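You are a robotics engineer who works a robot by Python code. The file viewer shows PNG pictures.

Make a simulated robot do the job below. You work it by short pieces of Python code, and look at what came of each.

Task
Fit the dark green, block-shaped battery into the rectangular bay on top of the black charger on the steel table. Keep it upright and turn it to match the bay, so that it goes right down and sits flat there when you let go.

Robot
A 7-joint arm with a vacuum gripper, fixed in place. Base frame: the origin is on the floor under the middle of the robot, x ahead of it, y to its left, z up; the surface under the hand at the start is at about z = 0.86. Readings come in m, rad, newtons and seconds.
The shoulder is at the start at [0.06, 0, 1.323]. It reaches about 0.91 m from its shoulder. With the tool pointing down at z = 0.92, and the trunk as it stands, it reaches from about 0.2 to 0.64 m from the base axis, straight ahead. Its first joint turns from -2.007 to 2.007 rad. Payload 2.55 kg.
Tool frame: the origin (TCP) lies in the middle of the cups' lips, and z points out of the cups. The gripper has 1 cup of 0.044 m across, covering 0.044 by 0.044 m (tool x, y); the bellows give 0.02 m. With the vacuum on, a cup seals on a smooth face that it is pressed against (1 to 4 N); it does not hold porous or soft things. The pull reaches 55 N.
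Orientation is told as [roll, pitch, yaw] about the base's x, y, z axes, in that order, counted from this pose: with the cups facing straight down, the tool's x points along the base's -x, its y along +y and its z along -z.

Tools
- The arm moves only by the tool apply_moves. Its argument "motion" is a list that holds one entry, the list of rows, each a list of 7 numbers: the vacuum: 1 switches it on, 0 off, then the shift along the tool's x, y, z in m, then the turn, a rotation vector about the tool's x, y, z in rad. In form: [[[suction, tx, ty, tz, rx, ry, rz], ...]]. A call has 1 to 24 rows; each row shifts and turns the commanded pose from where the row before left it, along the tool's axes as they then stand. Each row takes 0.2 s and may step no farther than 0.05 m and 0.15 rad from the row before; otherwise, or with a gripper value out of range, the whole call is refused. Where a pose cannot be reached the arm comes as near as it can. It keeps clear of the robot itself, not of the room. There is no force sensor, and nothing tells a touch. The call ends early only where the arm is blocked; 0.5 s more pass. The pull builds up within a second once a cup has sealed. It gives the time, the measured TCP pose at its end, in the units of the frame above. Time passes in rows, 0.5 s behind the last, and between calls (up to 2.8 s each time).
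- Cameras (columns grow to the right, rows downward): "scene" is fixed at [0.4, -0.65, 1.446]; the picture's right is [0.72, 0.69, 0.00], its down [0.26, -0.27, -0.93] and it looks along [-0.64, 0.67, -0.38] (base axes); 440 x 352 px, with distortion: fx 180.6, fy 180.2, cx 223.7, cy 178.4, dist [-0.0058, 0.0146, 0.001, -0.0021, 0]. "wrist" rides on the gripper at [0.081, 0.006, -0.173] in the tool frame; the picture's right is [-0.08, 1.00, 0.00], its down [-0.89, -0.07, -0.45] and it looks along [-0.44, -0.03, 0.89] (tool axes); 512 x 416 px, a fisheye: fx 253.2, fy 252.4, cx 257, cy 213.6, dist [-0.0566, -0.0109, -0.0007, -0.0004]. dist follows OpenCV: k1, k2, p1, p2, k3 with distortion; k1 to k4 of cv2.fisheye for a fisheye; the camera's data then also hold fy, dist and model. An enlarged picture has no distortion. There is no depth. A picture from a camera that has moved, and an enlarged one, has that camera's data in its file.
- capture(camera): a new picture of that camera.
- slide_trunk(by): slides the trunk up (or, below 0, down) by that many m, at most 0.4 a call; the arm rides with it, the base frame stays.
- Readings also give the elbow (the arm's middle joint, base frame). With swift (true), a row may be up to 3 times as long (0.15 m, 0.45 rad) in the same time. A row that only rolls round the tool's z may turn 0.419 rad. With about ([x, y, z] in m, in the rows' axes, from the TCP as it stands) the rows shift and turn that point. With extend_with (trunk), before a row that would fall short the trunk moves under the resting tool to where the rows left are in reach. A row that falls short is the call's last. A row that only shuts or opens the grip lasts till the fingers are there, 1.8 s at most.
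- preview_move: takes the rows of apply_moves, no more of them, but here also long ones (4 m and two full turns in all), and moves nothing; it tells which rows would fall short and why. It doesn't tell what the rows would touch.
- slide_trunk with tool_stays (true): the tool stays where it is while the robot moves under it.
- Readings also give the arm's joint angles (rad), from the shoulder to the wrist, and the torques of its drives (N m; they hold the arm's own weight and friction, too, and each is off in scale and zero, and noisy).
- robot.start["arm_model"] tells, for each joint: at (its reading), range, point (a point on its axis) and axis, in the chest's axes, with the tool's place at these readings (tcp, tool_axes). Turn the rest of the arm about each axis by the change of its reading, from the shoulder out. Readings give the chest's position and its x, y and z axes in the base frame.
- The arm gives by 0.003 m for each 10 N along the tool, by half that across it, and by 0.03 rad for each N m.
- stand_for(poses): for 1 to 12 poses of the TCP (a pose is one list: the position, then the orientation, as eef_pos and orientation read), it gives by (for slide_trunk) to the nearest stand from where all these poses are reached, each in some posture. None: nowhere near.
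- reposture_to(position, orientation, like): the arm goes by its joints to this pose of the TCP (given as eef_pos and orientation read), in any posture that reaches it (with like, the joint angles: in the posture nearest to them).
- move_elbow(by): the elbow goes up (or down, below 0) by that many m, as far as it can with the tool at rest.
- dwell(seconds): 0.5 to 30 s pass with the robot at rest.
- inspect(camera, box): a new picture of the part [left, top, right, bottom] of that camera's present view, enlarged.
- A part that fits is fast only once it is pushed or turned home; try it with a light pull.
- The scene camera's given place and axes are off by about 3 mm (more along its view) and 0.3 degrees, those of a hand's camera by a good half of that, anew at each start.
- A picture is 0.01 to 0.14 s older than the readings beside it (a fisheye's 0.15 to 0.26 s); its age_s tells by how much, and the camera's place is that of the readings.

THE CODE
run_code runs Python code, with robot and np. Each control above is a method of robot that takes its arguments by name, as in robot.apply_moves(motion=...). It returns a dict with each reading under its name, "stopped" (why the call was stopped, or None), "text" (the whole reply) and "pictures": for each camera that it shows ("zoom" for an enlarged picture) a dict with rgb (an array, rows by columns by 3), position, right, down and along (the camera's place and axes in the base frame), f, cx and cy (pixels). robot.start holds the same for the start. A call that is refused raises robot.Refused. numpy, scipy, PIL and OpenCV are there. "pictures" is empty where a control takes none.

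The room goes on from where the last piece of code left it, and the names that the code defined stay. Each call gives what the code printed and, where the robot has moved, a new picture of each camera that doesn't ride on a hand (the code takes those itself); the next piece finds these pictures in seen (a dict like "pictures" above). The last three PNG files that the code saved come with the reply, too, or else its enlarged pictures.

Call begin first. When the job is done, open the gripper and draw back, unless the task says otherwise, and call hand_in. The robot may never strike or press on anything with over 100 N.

Request:
begin()

```text
The code runs in /workdir/runs/start0.
time_s: 0.0
eef_pos: [0.0575, 0.3943, 1.183]
orientation: [0.0, 0.002, -0.001]
joint angles: [-1.576, 0.122, 0.267, 1.792, 0.0, 0.958, 1.576]
joint torques: [0.23, -9.79, -8.23, -6.09, -0.06, 0.09, 0.12]
elbow: [0.0576, 0.1149, 1.6093]
trunk travel left (down, up): [-0.875, 0.115]
chest position: [-0.002, 0.0029, 1.3218]
chest axes: [[1.0, 0.0004, 0.0007], [-0.0004, 1.0, -0.0024], [-0.0007, 0.0024, 1.0]]
at 0 s; pictures: scene
```

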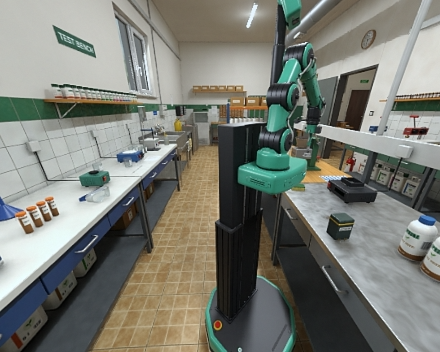

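```python
import json
from PIL import Image
print({k:(v if k!='pictures' else None) for k,v in robot.start.items()})
r=robot.capture(camera='wrist')
print(r['text'])
p=r['pictures']['wrist']
print({k:v for k,v in p.items() if k!='rgb'})
Image.fromarray(p['rgb']).resize((1024,832)).save('w0.png')
z=robot.inspect(camera='scene',box=[300,150,420,260])
print({k:v for k,v in z['pictures']['zoom'].items() if k!='rgb'})
Image.fromarray(z['pictures']['zoom']['rgb']).save('z0.png')
```

```text
{'stopped': None, 'text': 'time_s: 0.0\neef_pos: [0.0575, 0.3943, 1.183]\norientation: [0.0, 0.002, -0.001]\njoint angles: [-1.576, 0.122, 0.267, 1.792, 0.0, 0.958, 1.576]\njoint torques: [0.23, -9.79, -8.23, -6.09, -0.06, 0.09, 0.12]\nelbow: [0.0576, 0.1149, 1.6093]\ntrunk travel left (down, up): [-0.875, 0.115]\nchest position: [-0.002, 0.0029, 1.3218]\nchest axes: [[1.0, 0.0004, 0.0007], [-0.0004, 1.0, -0.0024], [-0.0007, 0.0024, 1.0]]', 'time_s': 0.0, 'eef_pos': [0.0575, 0.3943, 1.183], 'orientation': [0.0, 0.002, -0.001], 'joint angles': [-1.576, 0.122, 0.267, 1.792, 0.0, 0.958, 1.576], 'joint torques': [0.23, -9.79, -8.23, -6.09, -0.06, 0.09, 0.12], 'elbow': [0.0576, 0.1149, 1.6093], 'trunk travel left (down, up)': [-0.875, 0.115], 'chest position': [-0.002, 0.0029, 1.3218], 'chest axes': [[1.0, 0.0004, 0.0007], [-0.0004, 1.0, -0.0024], [-0.0007, 0.0024, 1.0]], 'pictures': None, 'arm_model': {'at': [-1.57586, 0.12147, 0.26756, 1.79298, 0.0, 0.95819, 1.57533], 'range': [[-1.95477, 1.95477], [-0.31416, 2.70526], [-0.45379, 1.65806], [0.03491, 2.56563], [-2.86234, 2.86234], [-2.00713, 0.95993], [-3.00197, 3.00197]], 'point': [[0.0609, -0.0029, -0.0998], [0.0609, -0.0032, 0.0002], [0.0609, 0.0155, 0.1559], [0.0606, 0.1077, 0.2877], [0.06, 0.2112, 0.2592], [0.0591, 0.3876, 0.1362], [0.059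, 0.3879, 0.0662]], 'axis': [[-0.0007, 0.0024, -1.0], [-1.0, -0.005, 0.0007], [-1.0, -0.005, 0.0007], [-1.0, -0.005, 0.0007], [-0.0045, 0.8203, -0.572], [-1.0, -0.005, 0.0007], [-0.0007, 0.0038, -1.0]], 'slides': [False, False, False, False, False, False, False], 'tcp': [0.0589, 0.3886, -0.1368], 'tool_axes': [[-1.0, -0.0004, 0.0007], [-0.0004, 1.0, 0.0038], [-0.0007, 0.0038, -1.0]]}}
taken
{'position': array([-0.0231,  0.4   ,  1.3568]), 'right': array([ 7.830e-02,  9.969e-01, -7.000e-04]), 'down': array([ 0.8923, -0.0698,  0.4461]), 'along': array([ 0.4447, -0.0356, -0.895 ]), 'f': 253.2, 'cx': 257.0, 'cy': 213.6, 'fy': 252.4, 'dist': array([-0.0566, -0.0109, -0.0007, -0.0004]), 'model': 'fisheye', 'age_s': 0.214}
{'position': array([ 0.4  , -0.65 ,  1.446]), 'right': array([0.7207, 0.6933, 0.    ]), 'down': array([ 0.2607, -0.271 , -0.9266]), 'along': array([-0.6424,  0.6678, -0.376 ]), 'f': 573.8, 'cx': -211.4, 'cy': 90.9, 'age_s': 0.103}
at 0 s; pictures: w0.png, z0.png
```

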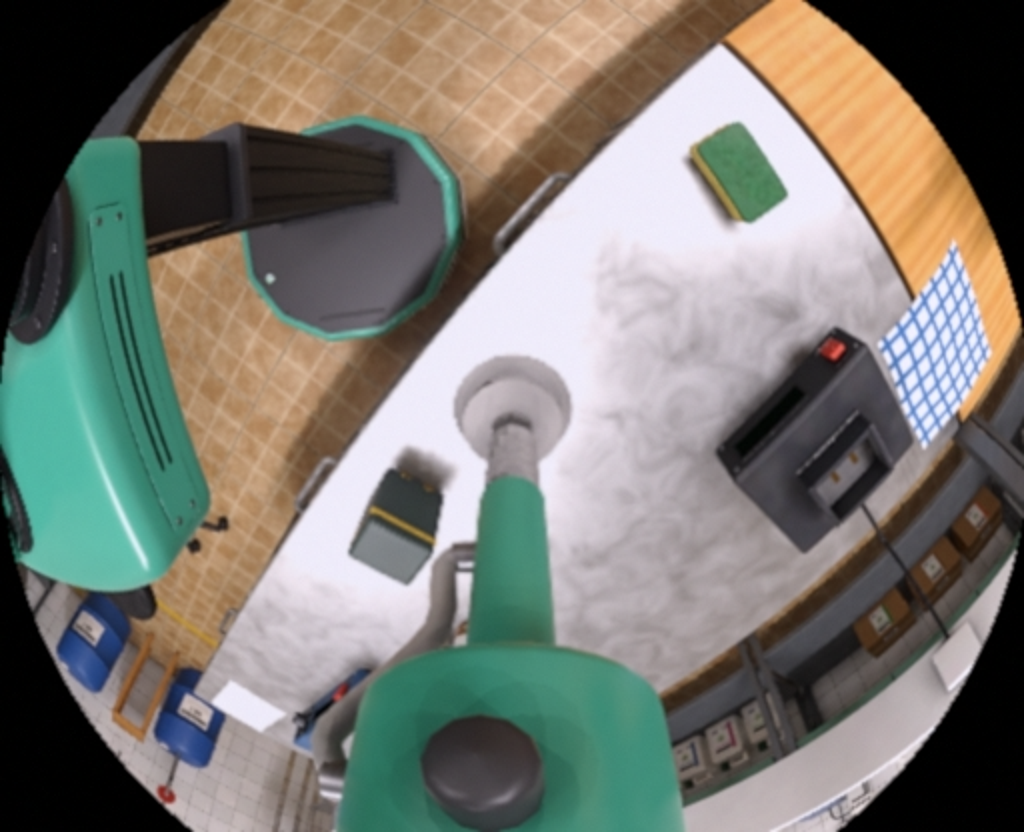

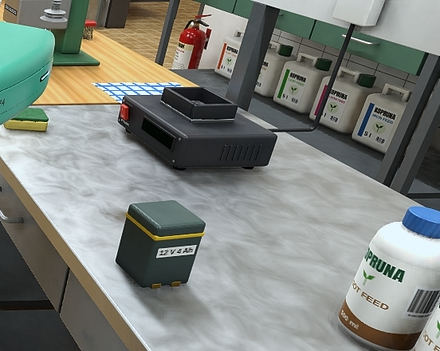

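```python
def zoom(cam,box,name=None,scale=2):
    z=robot.inspect(camera=cam,box=box)['pictures']['zoom']
    if name:
        im=Image.fromarray(z['rgb']); im=im.resize((im.width*scale,im.height*scale),Image.BICUBIC); im.save(name)
    print({k:v for k,v in z.items() if k!='rgb'}, z['rgb'].shape)
    return z
zb0=zoom('wrist',[160,215,245,300],'a.png')
zc0=zoom('wrist',[350,155,470,285],'b.png')
zs0=zoom('scene',[315,205,365,245],'c.png')
```

```text
{'position': array([-0.0231,  0.4   ,  1.3568]), 'right': array([ 7.830e-02,  9.969e-01, -7.000e-04]), 'down': array([ 0.8923, -0.0698,  0.4461]), 'along': array([ 0.4447, -0.0356, -0.895 ]), 'f': 1340.1, 'cx': 575.4, 'cy': -5.1, 'age_s': 0.214} (512, 512, 3)
{'position': array([-0.0231,  0.4   ,  1.3568]), 'right': array([ 7.830e-02,  9.969e-01, -7.000e-04]), 'down': array([ 0.8923, -0.0698,  0.4461]), 'along': array([ 0.4447, -0.0356, -0.895 ]), 'f': 556.3, 'cx': -216.1, 'cy': 231.7, 'age_s': 0.214} (512, 512, 3)
{'position': array([ 0.4  , -0.65 ,  1.446]), 'right': array([0.7207, 0.6933, 0.    ]), 'down': array([ 0.2607, -0.271 , -0.9266]), 'along': array([-0.6424,  0.6678, -0.376 ]), 'f': 1575.0, 'cx': -797.1, 'cy': -231.6, 'age_s': 0.103} (351, 440, 3)
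at 0 s; pictures: a.png, b.png, c.png
```

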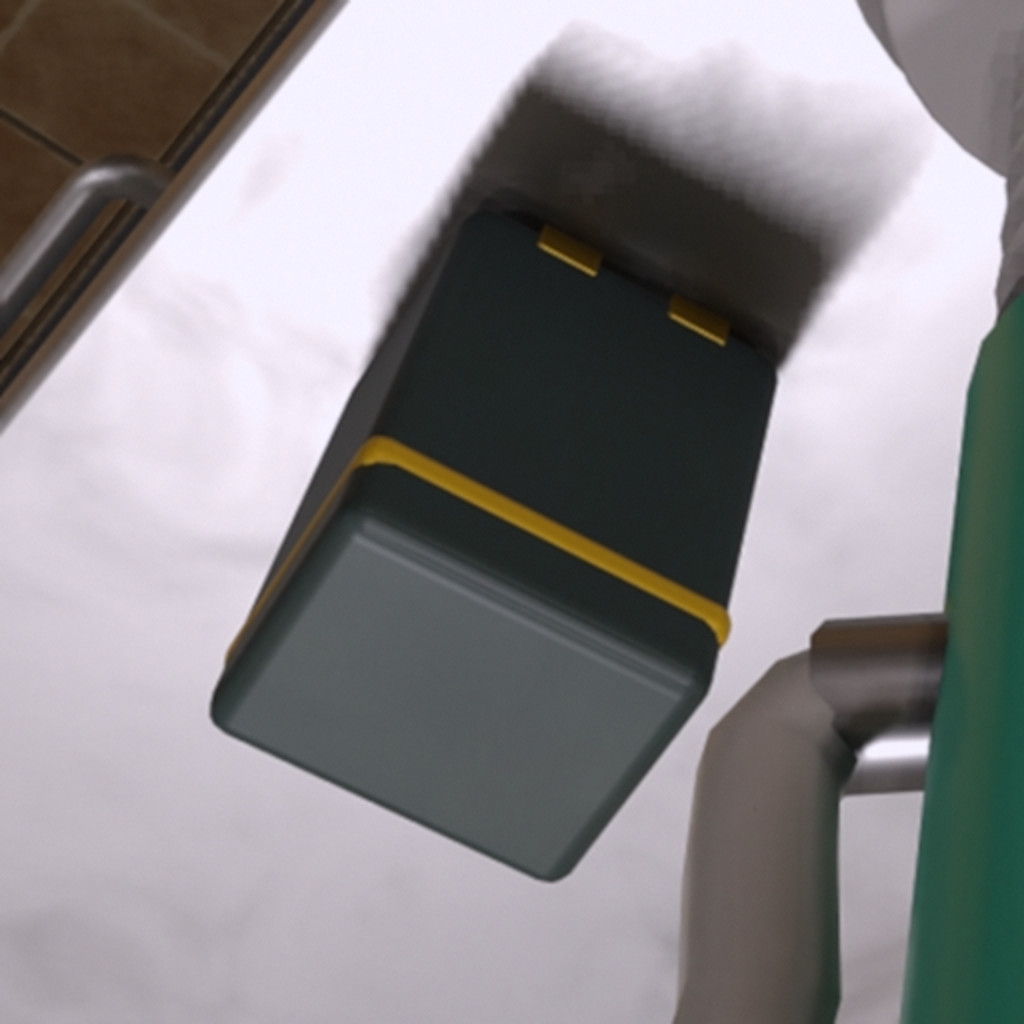

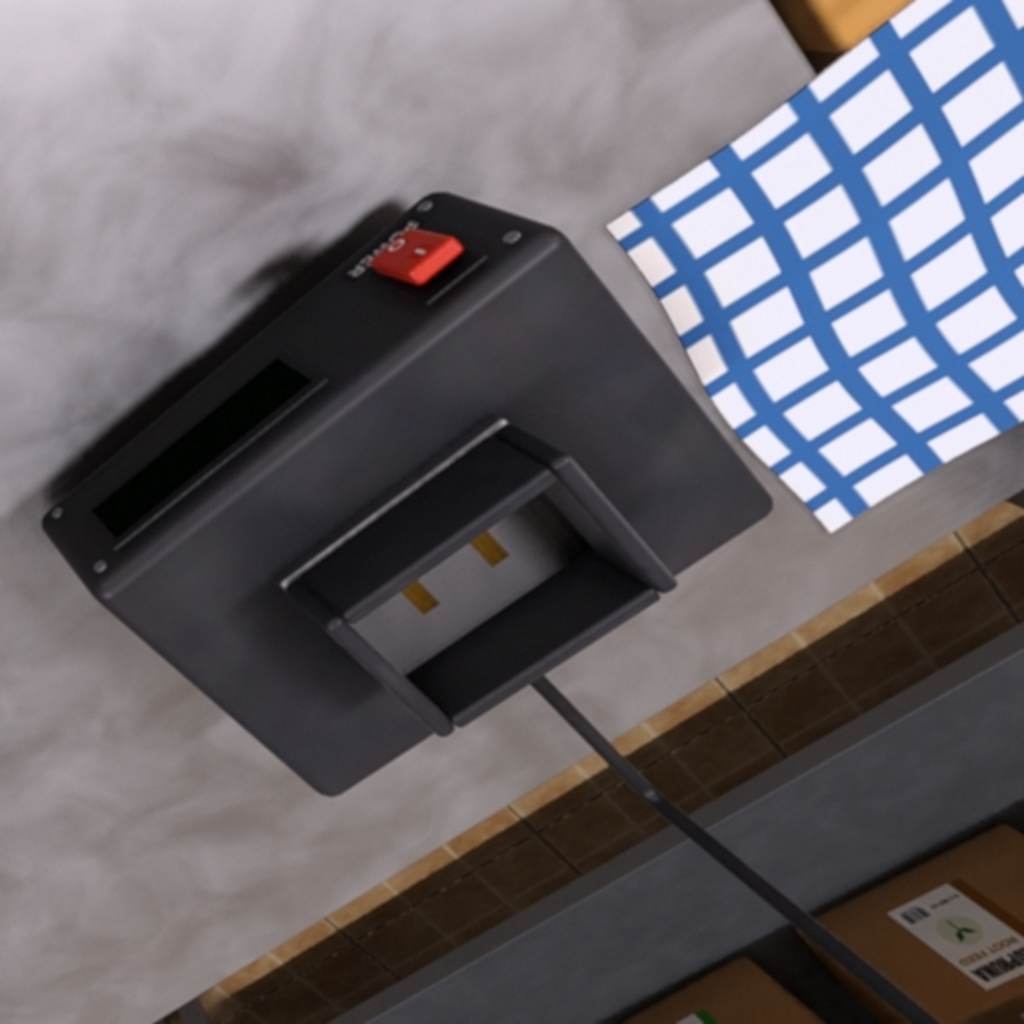

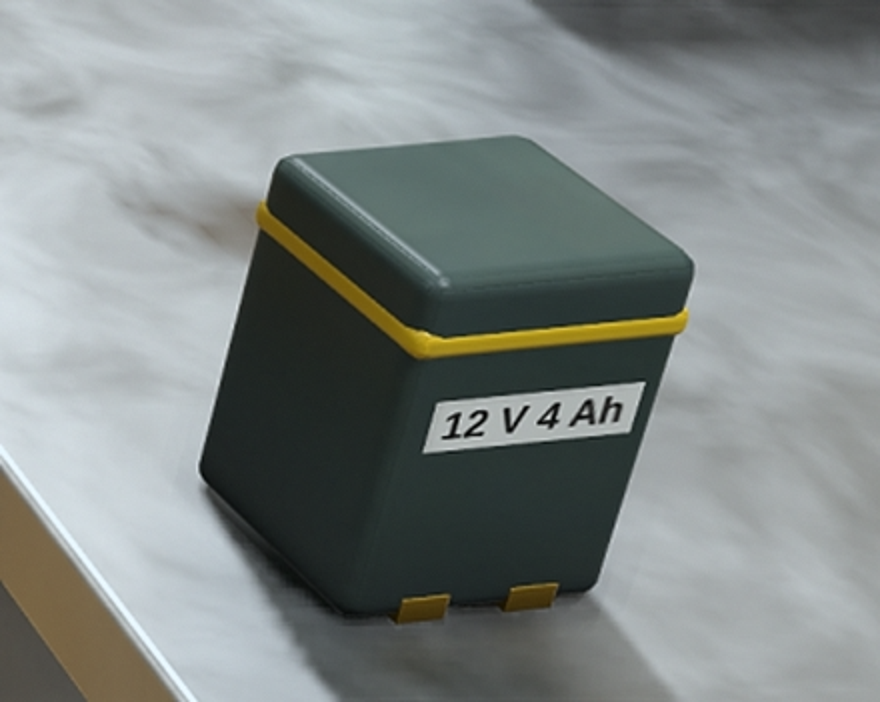

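```python
from scipy.spatial.transform import Rotation as Rot
np.set_printoptions(precision=4,suppress=True)
def ray(z,u,v,s=2):
    u=(u+0.5)/s-0.5; v=(v+0.5)/s-0.5
    d=np.array(z['along'])+np.array(z['right'])*(u-z['cx'])/z['f']+np.array(z['down'])*(v-z['cy'])/z['f']
    return np.array(z['position']),d/np.linalg.norm(d)
def onz(z,u,v,h,s=2):
    o,d=ray(z,u,v,s); return o+d*(h-o[2])/d[2]
def tri(rs):
    A=np.zeros((3,3));b=np.zeros(3)
    for o,d in rs:
        M=np.eye(3)-np.outer(d,d);A+=M;b+=M@o
    x=np.linalg.solve(A,b)
    return x,[np.linalg.norm(np.cross(x-o,d)) for o,d in rs]
def proj(z,P,s=2):
    d=np.atleast_2d(P)-np.array(z['position'])
    w=d@z['along']
    u=z['cx']+z['f']*(d@z['right'])/w; v=z['cy']+z['f']*(d@z['down'])/w
    return np.stack([(u+.5)*s-.5,(v+.5)*s-.5],1)
# top corners
W=[(355,520),(708,690),(555,880),(212,718)]
S=[(283,160),(520,137),(693,265),(437,290)]
for w,s in zip(W,S): print(tri([ray(zb0,*w),ray(zs0,*s)]))
print(onz(zb0,480,205,.86),onz(zb0,780,372,.86))
print(onz(zs0,200,478,.86),onz(zs0,350,618,.86),onz(zs0,595,595,.86))
zsc=zoom('scene',[322,170,382,210],'c.png')
```

```text
(array([0.2632, 0.2326, 0.967 ]), [np.float64(0.0022330359101482896), np.float64(0.0022330359101480233)])
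(array([0.3068, 0.2901, 0.9673]), [np.float64(0.0021625513113860103), np.float64(0.002162551311385903)])
(array([0.3531, 0.2531, 0.9664]), [np.float64(0.0015405207315875595), np.float64(0.001540520731587386)])
(array([0.3083, 0.1957, 0.9659]), [np.float64(0.001557151212203267), np.float64(0.0015571512122035413)])
[0.2641 0.2318 0.86  ] [0.3121 0.2903 0.86  ]
[0.2616 0.2313 0.86  ] [0.3086 0.1967 0.86  ] [0.3539 0.2527 0.86  ]
{'position': array([ 0.4  , -0.65 ,  1.446]), 'right': array([0.7207, 0.6933, 0.    ]), 'down': array([ 0.2607, -0.271 , -0.9266]), 'along': array([-0.6424,  0.6678, -0.376 ]), 'f': 1328.1, 'cx': -725.6, 'cy': 90.3, 'age_s': 0.103} (351, 440, 3)
at 0 s; pictures: c.png
```

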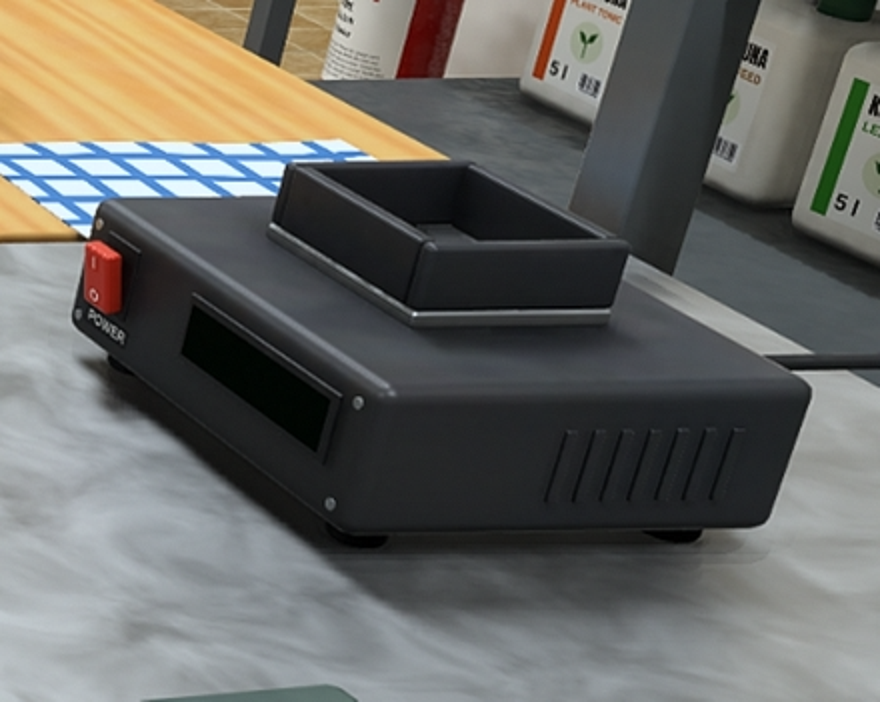

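```python
W=[(565,458),(677,585),(445,737),(333,625)]
S=[(288,164),(472,161),(627,242),(428,243)]
for w,s in zip(W,S): print(tri([ray(zc0,*w),ray(zsc,*s)]))
print(tri([ray(zc0,283,585),ray(zsc,413,316)]))
print(tri([ray(zc0,503,423),ray(zsc,269,228)]))
print(tri([ray(zc0,100,567),ray(zsc,358,403)]))
print(tri([ray(zc0,56,513),ray(zsc,330,504)]))
print(tri([ray(zc0,512,237),ray(zsc,100,224)]))
zz=zoom('scene',[260,0,440,200],'c.png')
```

```text
(array([0.1861, 0.7531, 0.9853]), [np.float64(0.0018301355678880097), np.float64(0.0018301355678880691)])
(array([0.2473, 0.8151, 0.9856]), [np.float64(0.0011174183083025304), np.float64(0.0011174183083023494)])
(array([0.3165, 0.7434, 0.9872]), [np.float64(0.0011357698879543151), np.float64(0.0011357698879543986)])
(array([0.2545, 0.6833, 0.987 ]), [np.float64(0.001518251538230283), np.float64(0.001518251538230316)])
(array([0.257 , 0.6831, 0.953 ]), [np.float64(0.0019451922386040047), np.float64(0.0019451922386039208)])
(array([0.1858, 0.754 , 0.9526]), [np.float64(0.002720540027094927), np.float64(0.0027205400270949786)])
(array([0.2543, 0.6137, 0.9345]), [np.float64(0.0016829209209357138), np.float64(0.0016829209209358376)])
(array([0.2545, 0.6136, 0.8855]), [np.float64(0.0013434690139288755), np.float64(0.0013434690139287387)])
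(array([0.1162, 0.7516, 0.9342]), [np.float64(0.0017994970040672359), np.float64(0.0017994970040674033)])
{'position': array([ 0.4  , -0.65 ,  1.446]), 'right': array([0.7207, 0.6933, 0.    ]), 'down': array([ 0.2607, -0.271 , -0.9266]), 'along': array([-0.6424,  0.6678, -0.376 ]), 'f': 317.6, 'cx': 44.8, 'cy': 312.5, 'age_s': 0.103} (351, 440, 3)
at 0 s; pictures: c.png
```

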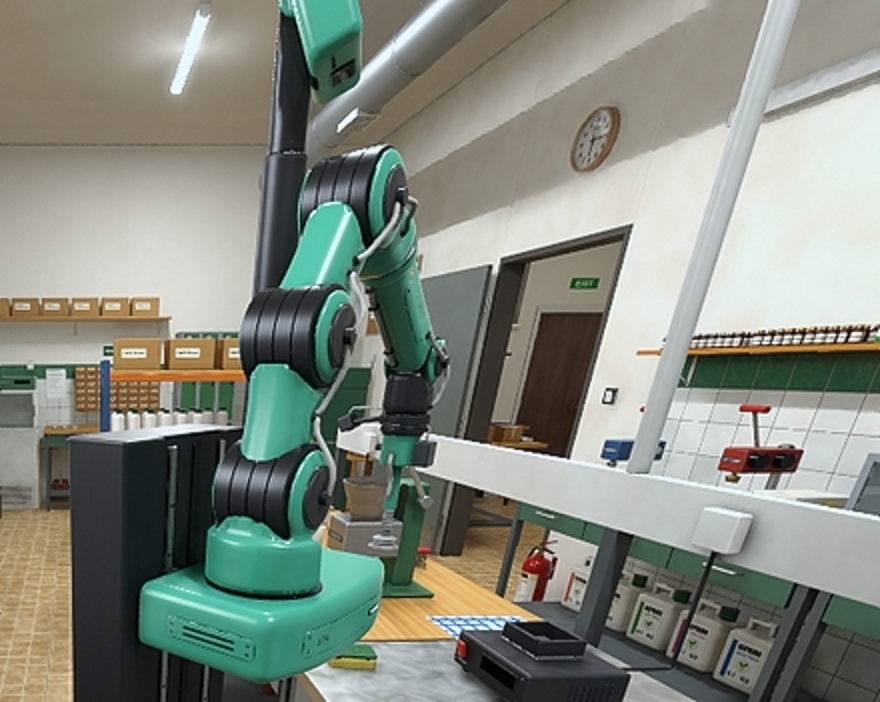

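```python
AM=robot.start['arm_model']
R0=np.diag([-1.,1,-1])
def ori2R(o): return Rot.from_euler('xyz',o).as_matrix()@R0
def R2ori(R): return Rot.from_matrix(R@R0.T).as_euler('xyz')
def Rside(az,roll=0,pitch=0):
    # tool z horizontal at azimuth az (deg), tool x up when roll=0; pitch>0 points down
    a=np.radians(az);p=np.radians(pitch)
    z=np.array([np.cos(a)*np.cos(p),np.sin(a)*np.cos(p),-np.sin(p)])
    x=np.array([np.cos(a)*np.sin(p),np.sin(a)*np.sin(p),np.cos(p)])
    R=np.stack([x,np.cross(z,x),z],1)
    return R@Rot.from_euler('z',np.radians(roll)).as_matrix()
def pose(p,R): return [float(v) for v in list(p)+list(R2ori(R))]
for name,ps in [('top bay',[pose([0.251,0.749,1.06],R0)]),('top bay yaw45',[pose([0.251,0.749,1.06],ori2R([0,0,np.pi/4]))]),('side bay',[pose([0.228,0.726,1.025],Rside(45))]),
   ('top batt',[pose([0.308,0.243,0.967],R0)]),('side batt -37',[pose([0.283,0.262,0.935],Rside(-37.4))]),('side batt 142',[pose([0.333,0.224,0.935],Rside(142.6))])]:
    try:
        r=robot.stand_for(poses=ps); print(name,r['text'])
    except Exception as e: print(name,e)
```

```text
code5:14: UserWarning: Gimbal lock detected. Setting third angle to zero since it is not possible to uniquely determine all angles.
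  for name,ps in [('top bay',[pose([0.251,0.749,1.06],R0)]),('top bay yaw45',[pose([0.251,0.749,1.06],ori2R([0,0,np.pi/4]))]),('side bay',[pose([0.228,0.726,1.025],Rside(45))]),
code5:15: UserWarning: Gimbal lock detected. Setting third angle to zero since it is not possible to uniquely determine all angles.
  ('top batt',[pose([0.308,0.243,0.967],R0)]),('side batt -37',[pose([0.283,0.262,0.935],Rside(-37.4))]),('side batt 142',[pose([0.333,0.224,0.935],Rside(142.6))])]:
top bay by: None
top bay yaw45 by: None
side bay by: -0.3
top batt by: 0.0
side batt -37 by: -0.2
side batt 142 by: -0.3
at 0 s; pictures: scene
```

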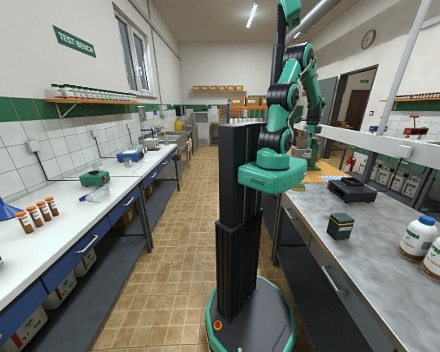

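```python
import cv2, warnings
warnings.filterwarnings('ignore')
w0=p
def fray(p,u,v,s=2):
    u=(u+0.5)/s-0.5; v=(v+0.5)/s-0.5
    K=np.array([[p['f'],0,p['cx']],[0,p['fy'],p['cy']],[0,0,1]])
    if p.get('model')=='fisheye':
        x=(u-p['cx'])/p['f'];y=(v-p['cy'])/p['fy'];td=np.hypot(x,y);t=td;k=p['dist']
        for _ in range(30): t=td/(1+k[0]*t**2+k[1]*t**4+k[2]*t**6+k[3]*t**8)
        c=np.array([np.sin(t)*x/td,np.sin(t)*y/td,np.cos(t)])
    else:
        xy=cv2.undistortPoints(np.array([[[u,v]]],float),K,np.array(p['dist']))[0,0]; c=np.array([xy[0],xy[1],1])
    d=c[0]*np.array(p['right'])+c[1]*np.array(p['down'])+c[2]*np.array(p['along'])
    return np.array(p['position']),d/np.linalg.norm(d)
def hit(r,h): o,d=r; return o+d*(h-o[2])/d[2]
for uv in [(720,45),(560,195),(440,340),(330,475),(210,665),(665,700),(760,635),(930,460),(740,170),(250,705),(330,705)]:
    print(uv,hit(fray(w0,*uv),.86))
z1=zoom('scene',[200,100,340,212],'a.png')
z2=zoom('scene',[300,100,440,212],'b.png')
z3=zoom('scene',[260,190,440,334],'c.png')
```

```text
(720, 45) [-0.2073  0.6299  0.86  ]
(560, 195) [-0.0227  0.4435  0.86  ]
(440, 340) [0.117  0.3118 0.86  ]
(330, 475) [0.2708 0.1503 0.86  ]
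(210, 665) [ 0.7393 -0.3124  0.86  ]
(665, 700) [0.8274 0.6211 0.86  ]
(760, 635) [0.662  0.7761 0.86  ]
(930, 460) [0.3358 1.0536 0.86  ]
(740, 170) [-0.0555  0.6358  0.86  ]
(250, 705) [ 0.8873 -0.2806  0.86  ]
(330, 705) [ 0.8196 -0.0398  0.86  ]
{'position': array([ 0.4  , -0.65 ,  1.446]), 'right': array([0.7207, 0.6933, 0.    ]), 'down': array([ 0.2607, -0.271 , -0.9266]), 'along': array([-0.6424,  0.6678, -0.376 ]), 'f': 563.0, 'cx': 74.8, 'cy': 245.6, 'age_s': 0.103} (351, 440, 3)
{'position': array([ 0.4  , -0.65 ,  1.446]), 'right': array([0.7207, 0.6933, 0.    ]), 'down': array([ 0.2607, -0.271 , -0.9266]), 'along': array([-0.6424,  0.6678, -0.376 ]), 'f': 562.6, 'cx': -231.7, 'cy': 245.6, 'age_s': 0.103} (351, 440, 3)
{'position': array([ 0.4  , -0.65 ,  1.446]), 'right': array([0.7207, 0.6933, 0.    ]), 'down': array([ 0.2607, -0.271 , -0.9266]), 'along': array([-0.6424,  0.6678, -0.376 ]), 'f': 440.6, 'cx': -84.8, 'cy': -27.5, 'age_s': 0.103} (351, 440, 3)
at 0 s; pictures: a.png, b.png, c.png
```

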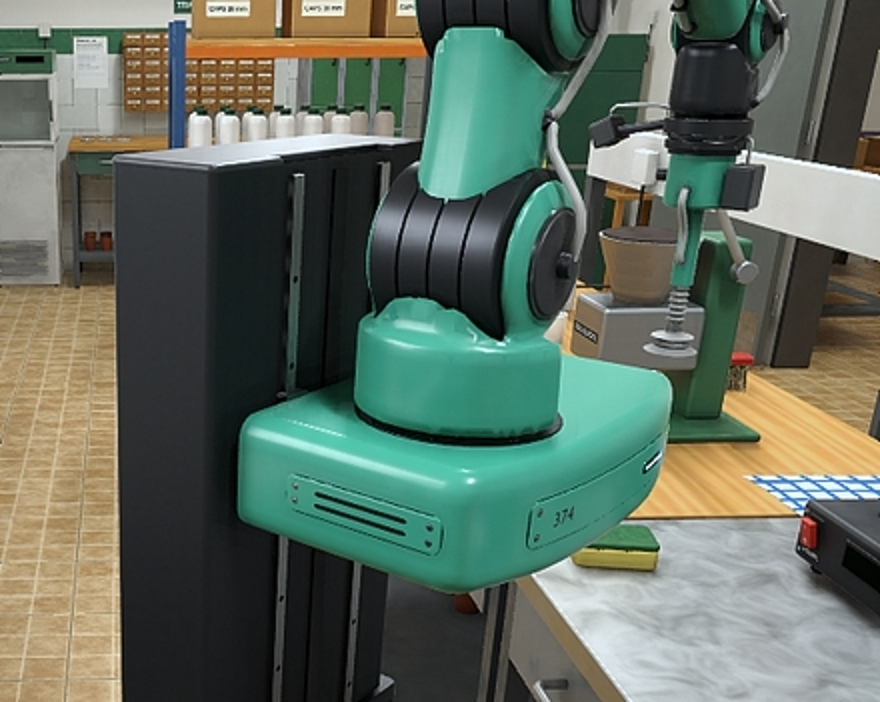

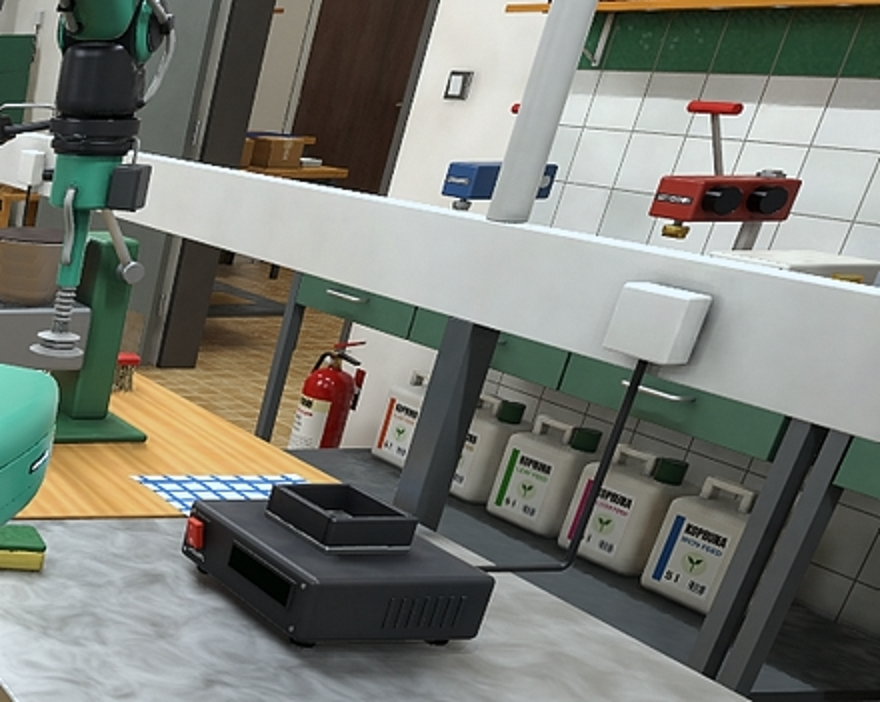

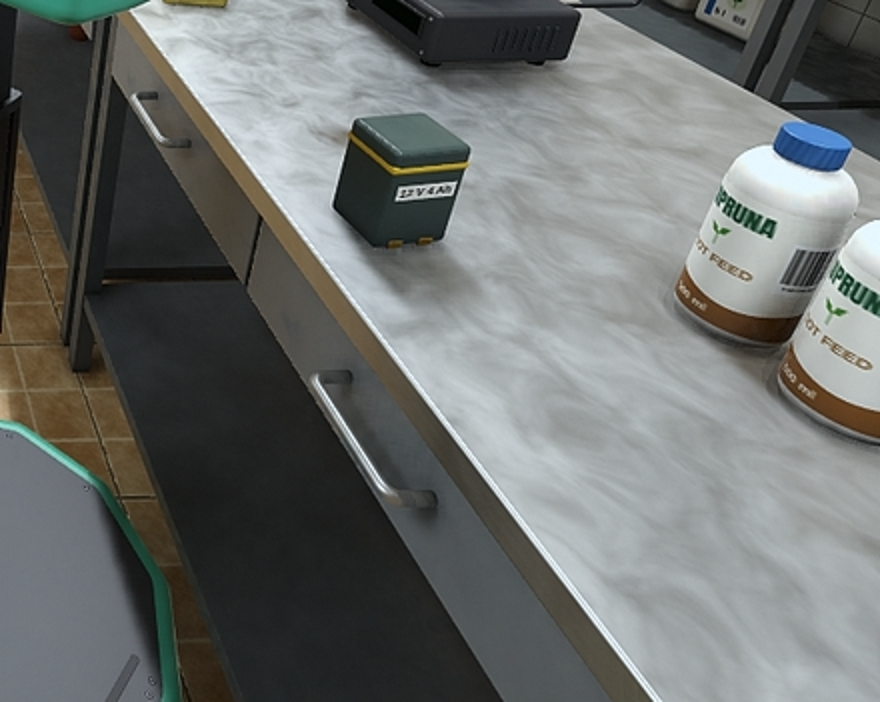

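```python
zg=zoom('scene',[283,105,343,165],'a.png',3)
# chest corner by symmetry
o1,d1=fray(w0,210,510); o2,d2=ray(z1,465,590); o2=o2*[1,-1,1]; d2=d2*[1,-1,1]
print('chest bottom front corner',tri([(o1,d1),(o2,d2)]))
at=np.array(AM['at']);PT=np.array(AM['point']);AX=np.array(AM['axis']);AX/=np.linalg.norm(AX,axis=1)[:,None]
RNG=np.array(AM['range']);TCP0=np.array(AM['tcp']);RT0=np.array(AM['tool_axes']).T
def fk(q,chz=1.3218,full=False):
    R=np.eye(3);t=np.zeros(3);pts=[]
    for i in range(7):
        pts.append(R@PT[i]+t)
        Ri=Rot.from_rotvec(AX[i]*(q[i]-at[i])).as_matrix()
        t=t+R@(PT[i]-Ri@PT[i]);R=R@Ri
    c=np.array([-0.002,0.0029,chz])
    if full: return R@TCP0+t+c,R@RT0,np.array(pts)+c
    return R@TCP0+t+c,R@RT0
from scipy.optimize import least_squares
def ik(p,R,q0,chz,wq=1e-3):
    def f(q):
        pp,RR=fk(q,chz)
        return np.r_[pp-p,0.3*Rot.from_matrix(RR@R.T).as_rotvec(),wq*(q-q0)]
    s=least_squares(f,np.clip(q0,RNG[:,0]+.011,RNG[:,1]-.011),bounds=(RNG[:,0]+.01,RNG[:,1]-.01))
    return s.x,np.linalg.norm(s.fun[:6])
print(fk(robot.start['joint angles']))
```

```text
{'position': array([ 0.4  , -0.65 ,  1.446]), 'right': array([0.7207, 0.6933, 0.    ]), 'down': array([ 0.2607, -0.271 , -0.9266]), 'along': array([-0.6424,  0.6678, -0.376 ]), 'f': 1050.0, 'cx': -301.0, 'cy': 429.2, 'age_s': 0.103} (351, 440, 3)
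chest bottom front corner (array([0.1431, 0.1699, 1.1532]), [np.float64(0.02907812305659675), np.float64(0.02907812305659676)])
(array([0.0568, 0.3921, 1.1853]), array([[-1.    ,  0.0001, -0.0007],
       [ 0.0001,  1.    ,  0.005 ],
       [ 0.0007,  0.005 , -1.    ]]))
at 0 s; pictures: a.png
```

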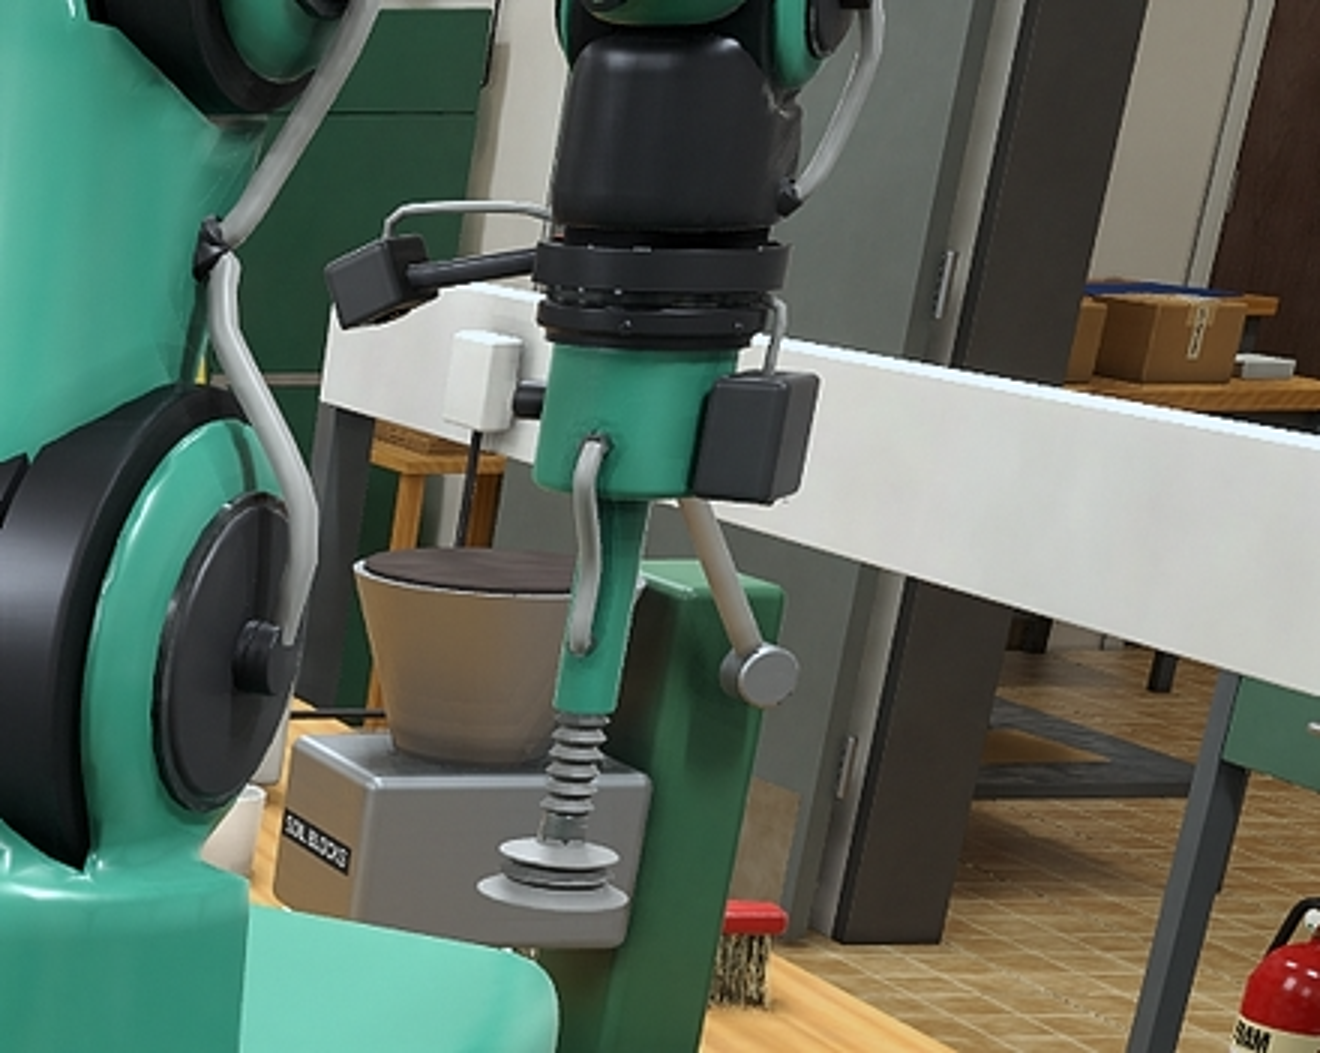

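```python
ST={'r':robot.start,'vac':0}
def cur():
    r=ST['r']; return np.array(r['eef_pos']),ori2R(r['orientation'])
def rows_to(p0,R0_,p1,R1,vac,step=0.03,astep=0.1,ease=False):
    rv=Rot.from_matrix(R0_.T@R1).as_rotvec()
    n=int(max(1,np.ceil(np.linalg.norm(p1-p0)/step),np.ceil(np.linalg.norm(rv)/astep)))
    ts=np.linspace(0,1,n+1)
    if ease:
        n=int(np.ceil(n*1.6)); ts=(1-np.cos(np.linspace(0,np.pi,n+1)))/2
    rows=[]
    for a,b in zip(ts[:-1],ts[1:]):
        Ra=R0_@Rot.from_rotvec(rv*a).as_matrix()
        rows.append([vac]+list(Ra.T@((p1-p0)*(b-a)))+list(rv*(b-a)))
    return [[float(x) for x in r] for r in rows]
def show(r):
    print('t',r['time_s'],'pos',r['eef_pos'],'ori',r['orientation'],'stopped',r['stopped']);print('  q',r['joint angles'],'tau',r['joint torques'],'chest',r['chest position'])
def run(rows,quiet=False):
    for i in range(0,len(rows),24):
        r=robot.apply_moves(motion=[rows[i:i+24]]); ST['r']=r
        if r['stopped']: print(r['text']); break
    if not quiet: show(r)
    return r
def goto(p1,R1=None,step=0.03,astep=0.1,ease=False,prev=False,quiet=False):
    p0,Rc=cur(); R1=Rc if R1 is None else R1
    rows=rows_to(p0,Rc,np.array(p1,float),R1,ST['vac'],step,astep,ease)
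    if prev:
        print(robot.preview_move(motion=[rows[:24]])['text']); return
    return run(rows,quiet)
def fproj(p,P):
    d=np.atleast_2d(P)-p['position']; c=np.stack([d@p['right'],d@p['down'],d@p['along']],1)
    K=np.array([[p['f'],0,p['cx']],[0,p['fy'],p['cy']],[0,0,1]])
    if p.get('model')=='fisheye':
        rr=np.hypot(c[:,0],c[:,1]);t=np.arctan2(rr,c[:,2]);k=p['dist'];td=t*(1+k[0]*t**2+k[1]*t**4+k[2]*t**6+k[3]*t**8)
        return np.stack([p['cx']+p['f']*td*c[:,0]/rr,p['cy']+p['fy']*td*c[:,1]/rr],1)
    return cv2.projectPoints(c,np.zeros(3),np.zeros(3),K,np.array(p['dist']))[0][:,0]
VIEWS={}
def look(name,P,rad,cam='wrist',save=True,scale=2,gamma=1):
    p=robot.capture(camera=cam)['pictures'][cam]
    pts=np.array(P)+rad*np.array([p['right'],-p['right'],p['down'],-p['down']])
    uv=fproj(p,pts);c=uv.mean(0);h=max(np.ptp(uv,axis=0))/2
    H,Wd=p['rgb'].shape[:2]
    box=[int(max(0,c[0]-h)),int(max(0,c[1]-h)),int(min(Wd,c[0]+h)),int(min(H,c[1]+h))]
    z=robot.inspect(camera=cam,box=box)['pictures']['zoom']; z=dict(z)
    z['tcp'],z['R']=cur(); z['raw']=p; z['q']=ST['r']['joint angles']; z['cam']=cam
    VIEWS[name]=z
    if save:
        a=(255*(z['rgb']/255.)**gamma).astype(np.uint8)
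        im=Image.fromarray(a); im.resize((im.width*scale,im.height*scale),Image.BICUBIC).save(name+'.png')
    print(name,box,z['f'],z['rgb'].shape)
    return z
BAT=np.array([0.308,0.243,0.915]); BAY=np.array([0.251,0.749,0.97])
zb0['tcp'],zb0['R']=cur(); zc0['tcp'],zc0['R']=cur(); VIEWS['b0']=zb0; VIEWS['c0']=zc0
goto([0.20,0.40,1.12],ori2R([0,0,-0.3]),prev=True)
r=goto([0.20,0.40,1.12],ori2R([0,0,-0.3]))
z=look('b1',BAT,0.08,gamma=0.7)
Image.fromarray(z['raw']['rgb']).resize((1024,832)).save('w.png')
```

```text
every row is in reach
t 2.4 pos [0.1998, 0.4001, 1.1208] ori [0.002, -0.001, -0.298] stopped None
  q [-1.227, 0.283, 0.325, 1.705, 0.002, 0.827, 1.525] tau [0.55, -11.62, -8.49, -5.66, 0.0, 0.07, 0.1] chest [-0.0014, 0.0044, 1.322]
b1 [156, 193, 243, 280] 1332.2 (512, 512, 3)
at 2 s; pictures: scene, b1.png, w.png
```

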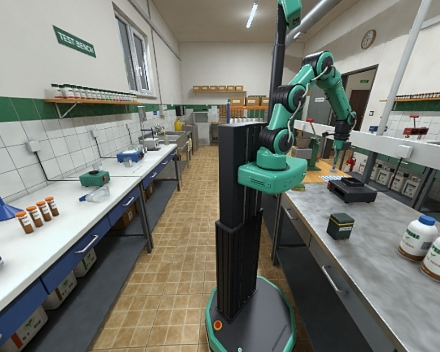

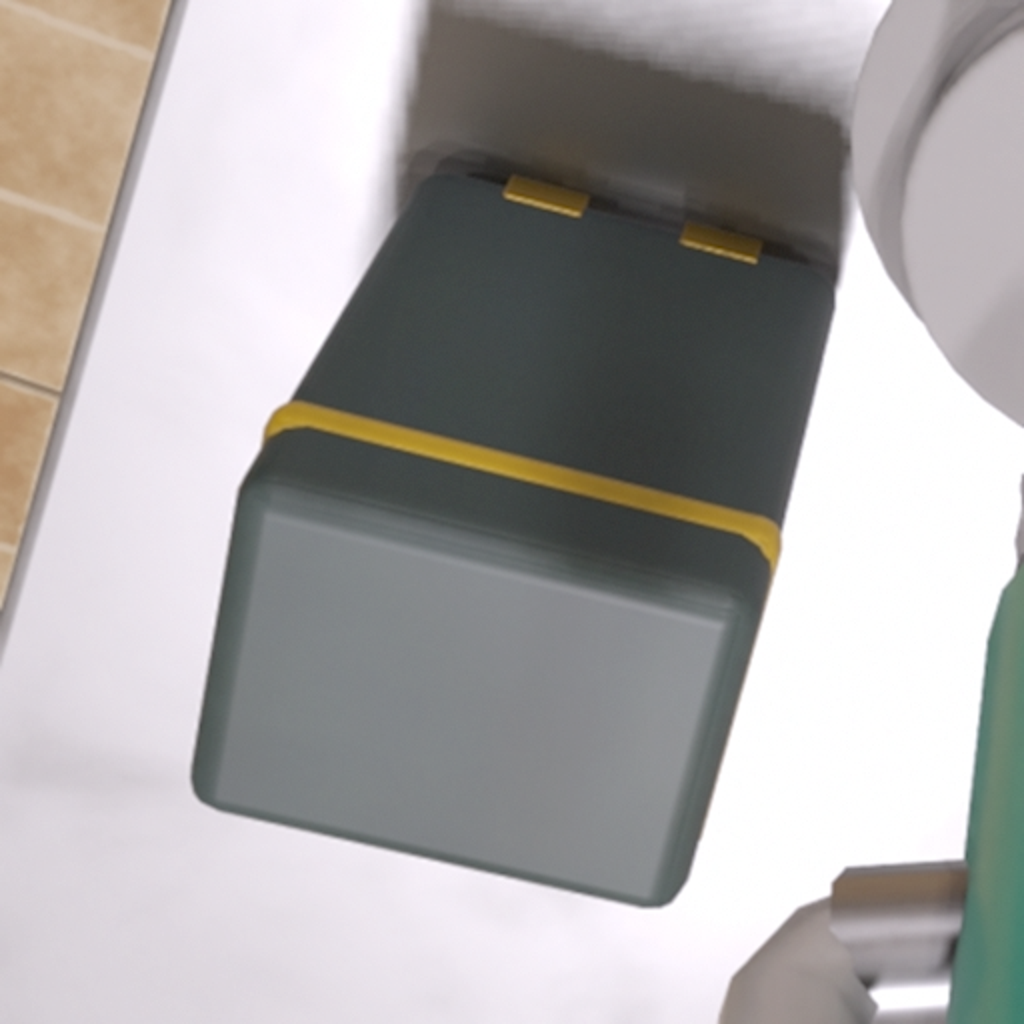

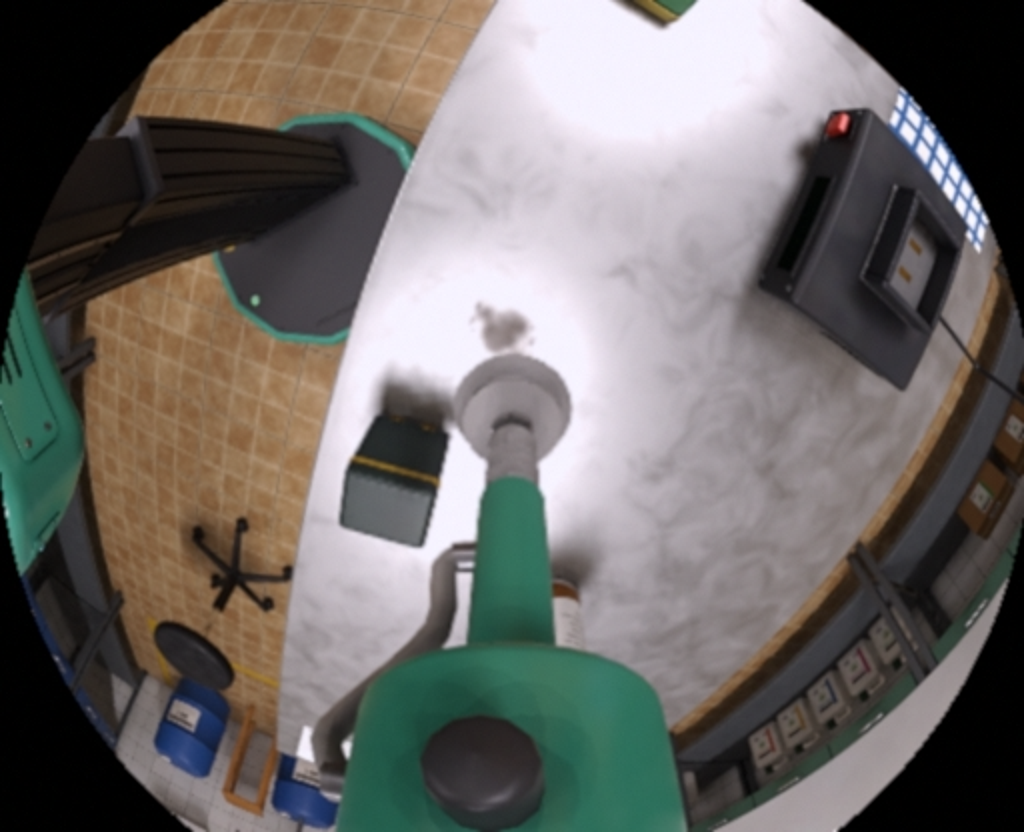

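```python
print('bottles',onz(z3,745,315,.86),onz(z3,850,410,.86))
z=look('c1',BAY,0.09,save=False)
r=goto([0.38,0.36,1.12],ori2R([0,0,-1.2]))
z=look('b2',BAT,0.08,gamma=0.7)
r=goto([0.44,0.27,1.13],ori2R([0,0,-2.2]))
z=look('b3',BAT,0.08,gamma=0.7)
r=goto([0.42,0.26,1.13],ori2R([0,0,-0.5]),astep=0.14)
r=goto([0.40,0.24,1.13],ori2R([0,0,1.3]),astep=0.14)
z=look('b4',BAT,0.08,gamma=0.7)
```

```text
bottles [0.5644 0.326  0.86  ] [0.6227 0.2494 0.86  ]
c1 [406, 82, 502, 177] 259.4 (512, 512, 3)
t 4.9 pos [0.3827, 0.3587, 1.1193] ori [-0.002, -0.006, -1.205] stopped None
  q [-0.836, 0.476, 0.269, 1.466, -0.003, 0.934, 2.042] tau [0.29, -13.3, -9.93, -6.33, -0.12, 0.16, 0.14] chest [0.0007, 0.0026, 1.3233]
b2 [149, 156, 243, 250] 1231.0 (512, 512, 3)
t 7.7 pos [0.4387, 0.2703, 1.131] ori [-0.008, 0.002, -2.195] stopped None
  q [-0.611, 0.403, 0.283, 1.527, 0.01, 0.925, 2.8] tau [0.11, -12.99, -9.37, -6.06, -0.09, 0.04, 0.07] chest [0.0011, 0.0023, 1.3233]
b3 [165, 164, 256, 255] 1326.4 (512, 512, 3)
t 10.7 pos [0.4196, 0.2601, 1.129] ori [-0.003, -0.005, -0.496] stopped None
  q [-0.627, 0.326, 0.318, 1.609, -0.005, 0.885, 1.126] tau [0.4, -11.64, -9.37, -6.08, -0.05, 0.16, 0.14] chest [0.0008, 0.0022, 1.3233]
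t 13.7 pos [0.3986, 0.2405, 1.1313] ori [-0.005, -0.002, 1.293] stopped None
  q [-0.614, 0.229, 0.349, 1.716, -0.002, 0.843, -0.681] tau [0.09, -10.96, -8.71, -5.89, -0.15, 0.18, 0.15] chest [0.0006, 0.0039, 1.3236]
b4 [263, 86, 360, 183] 1041.6 (512, 512, 3)
at 14 s; pictures: scene, b2.png, b3.png, b4.png
```

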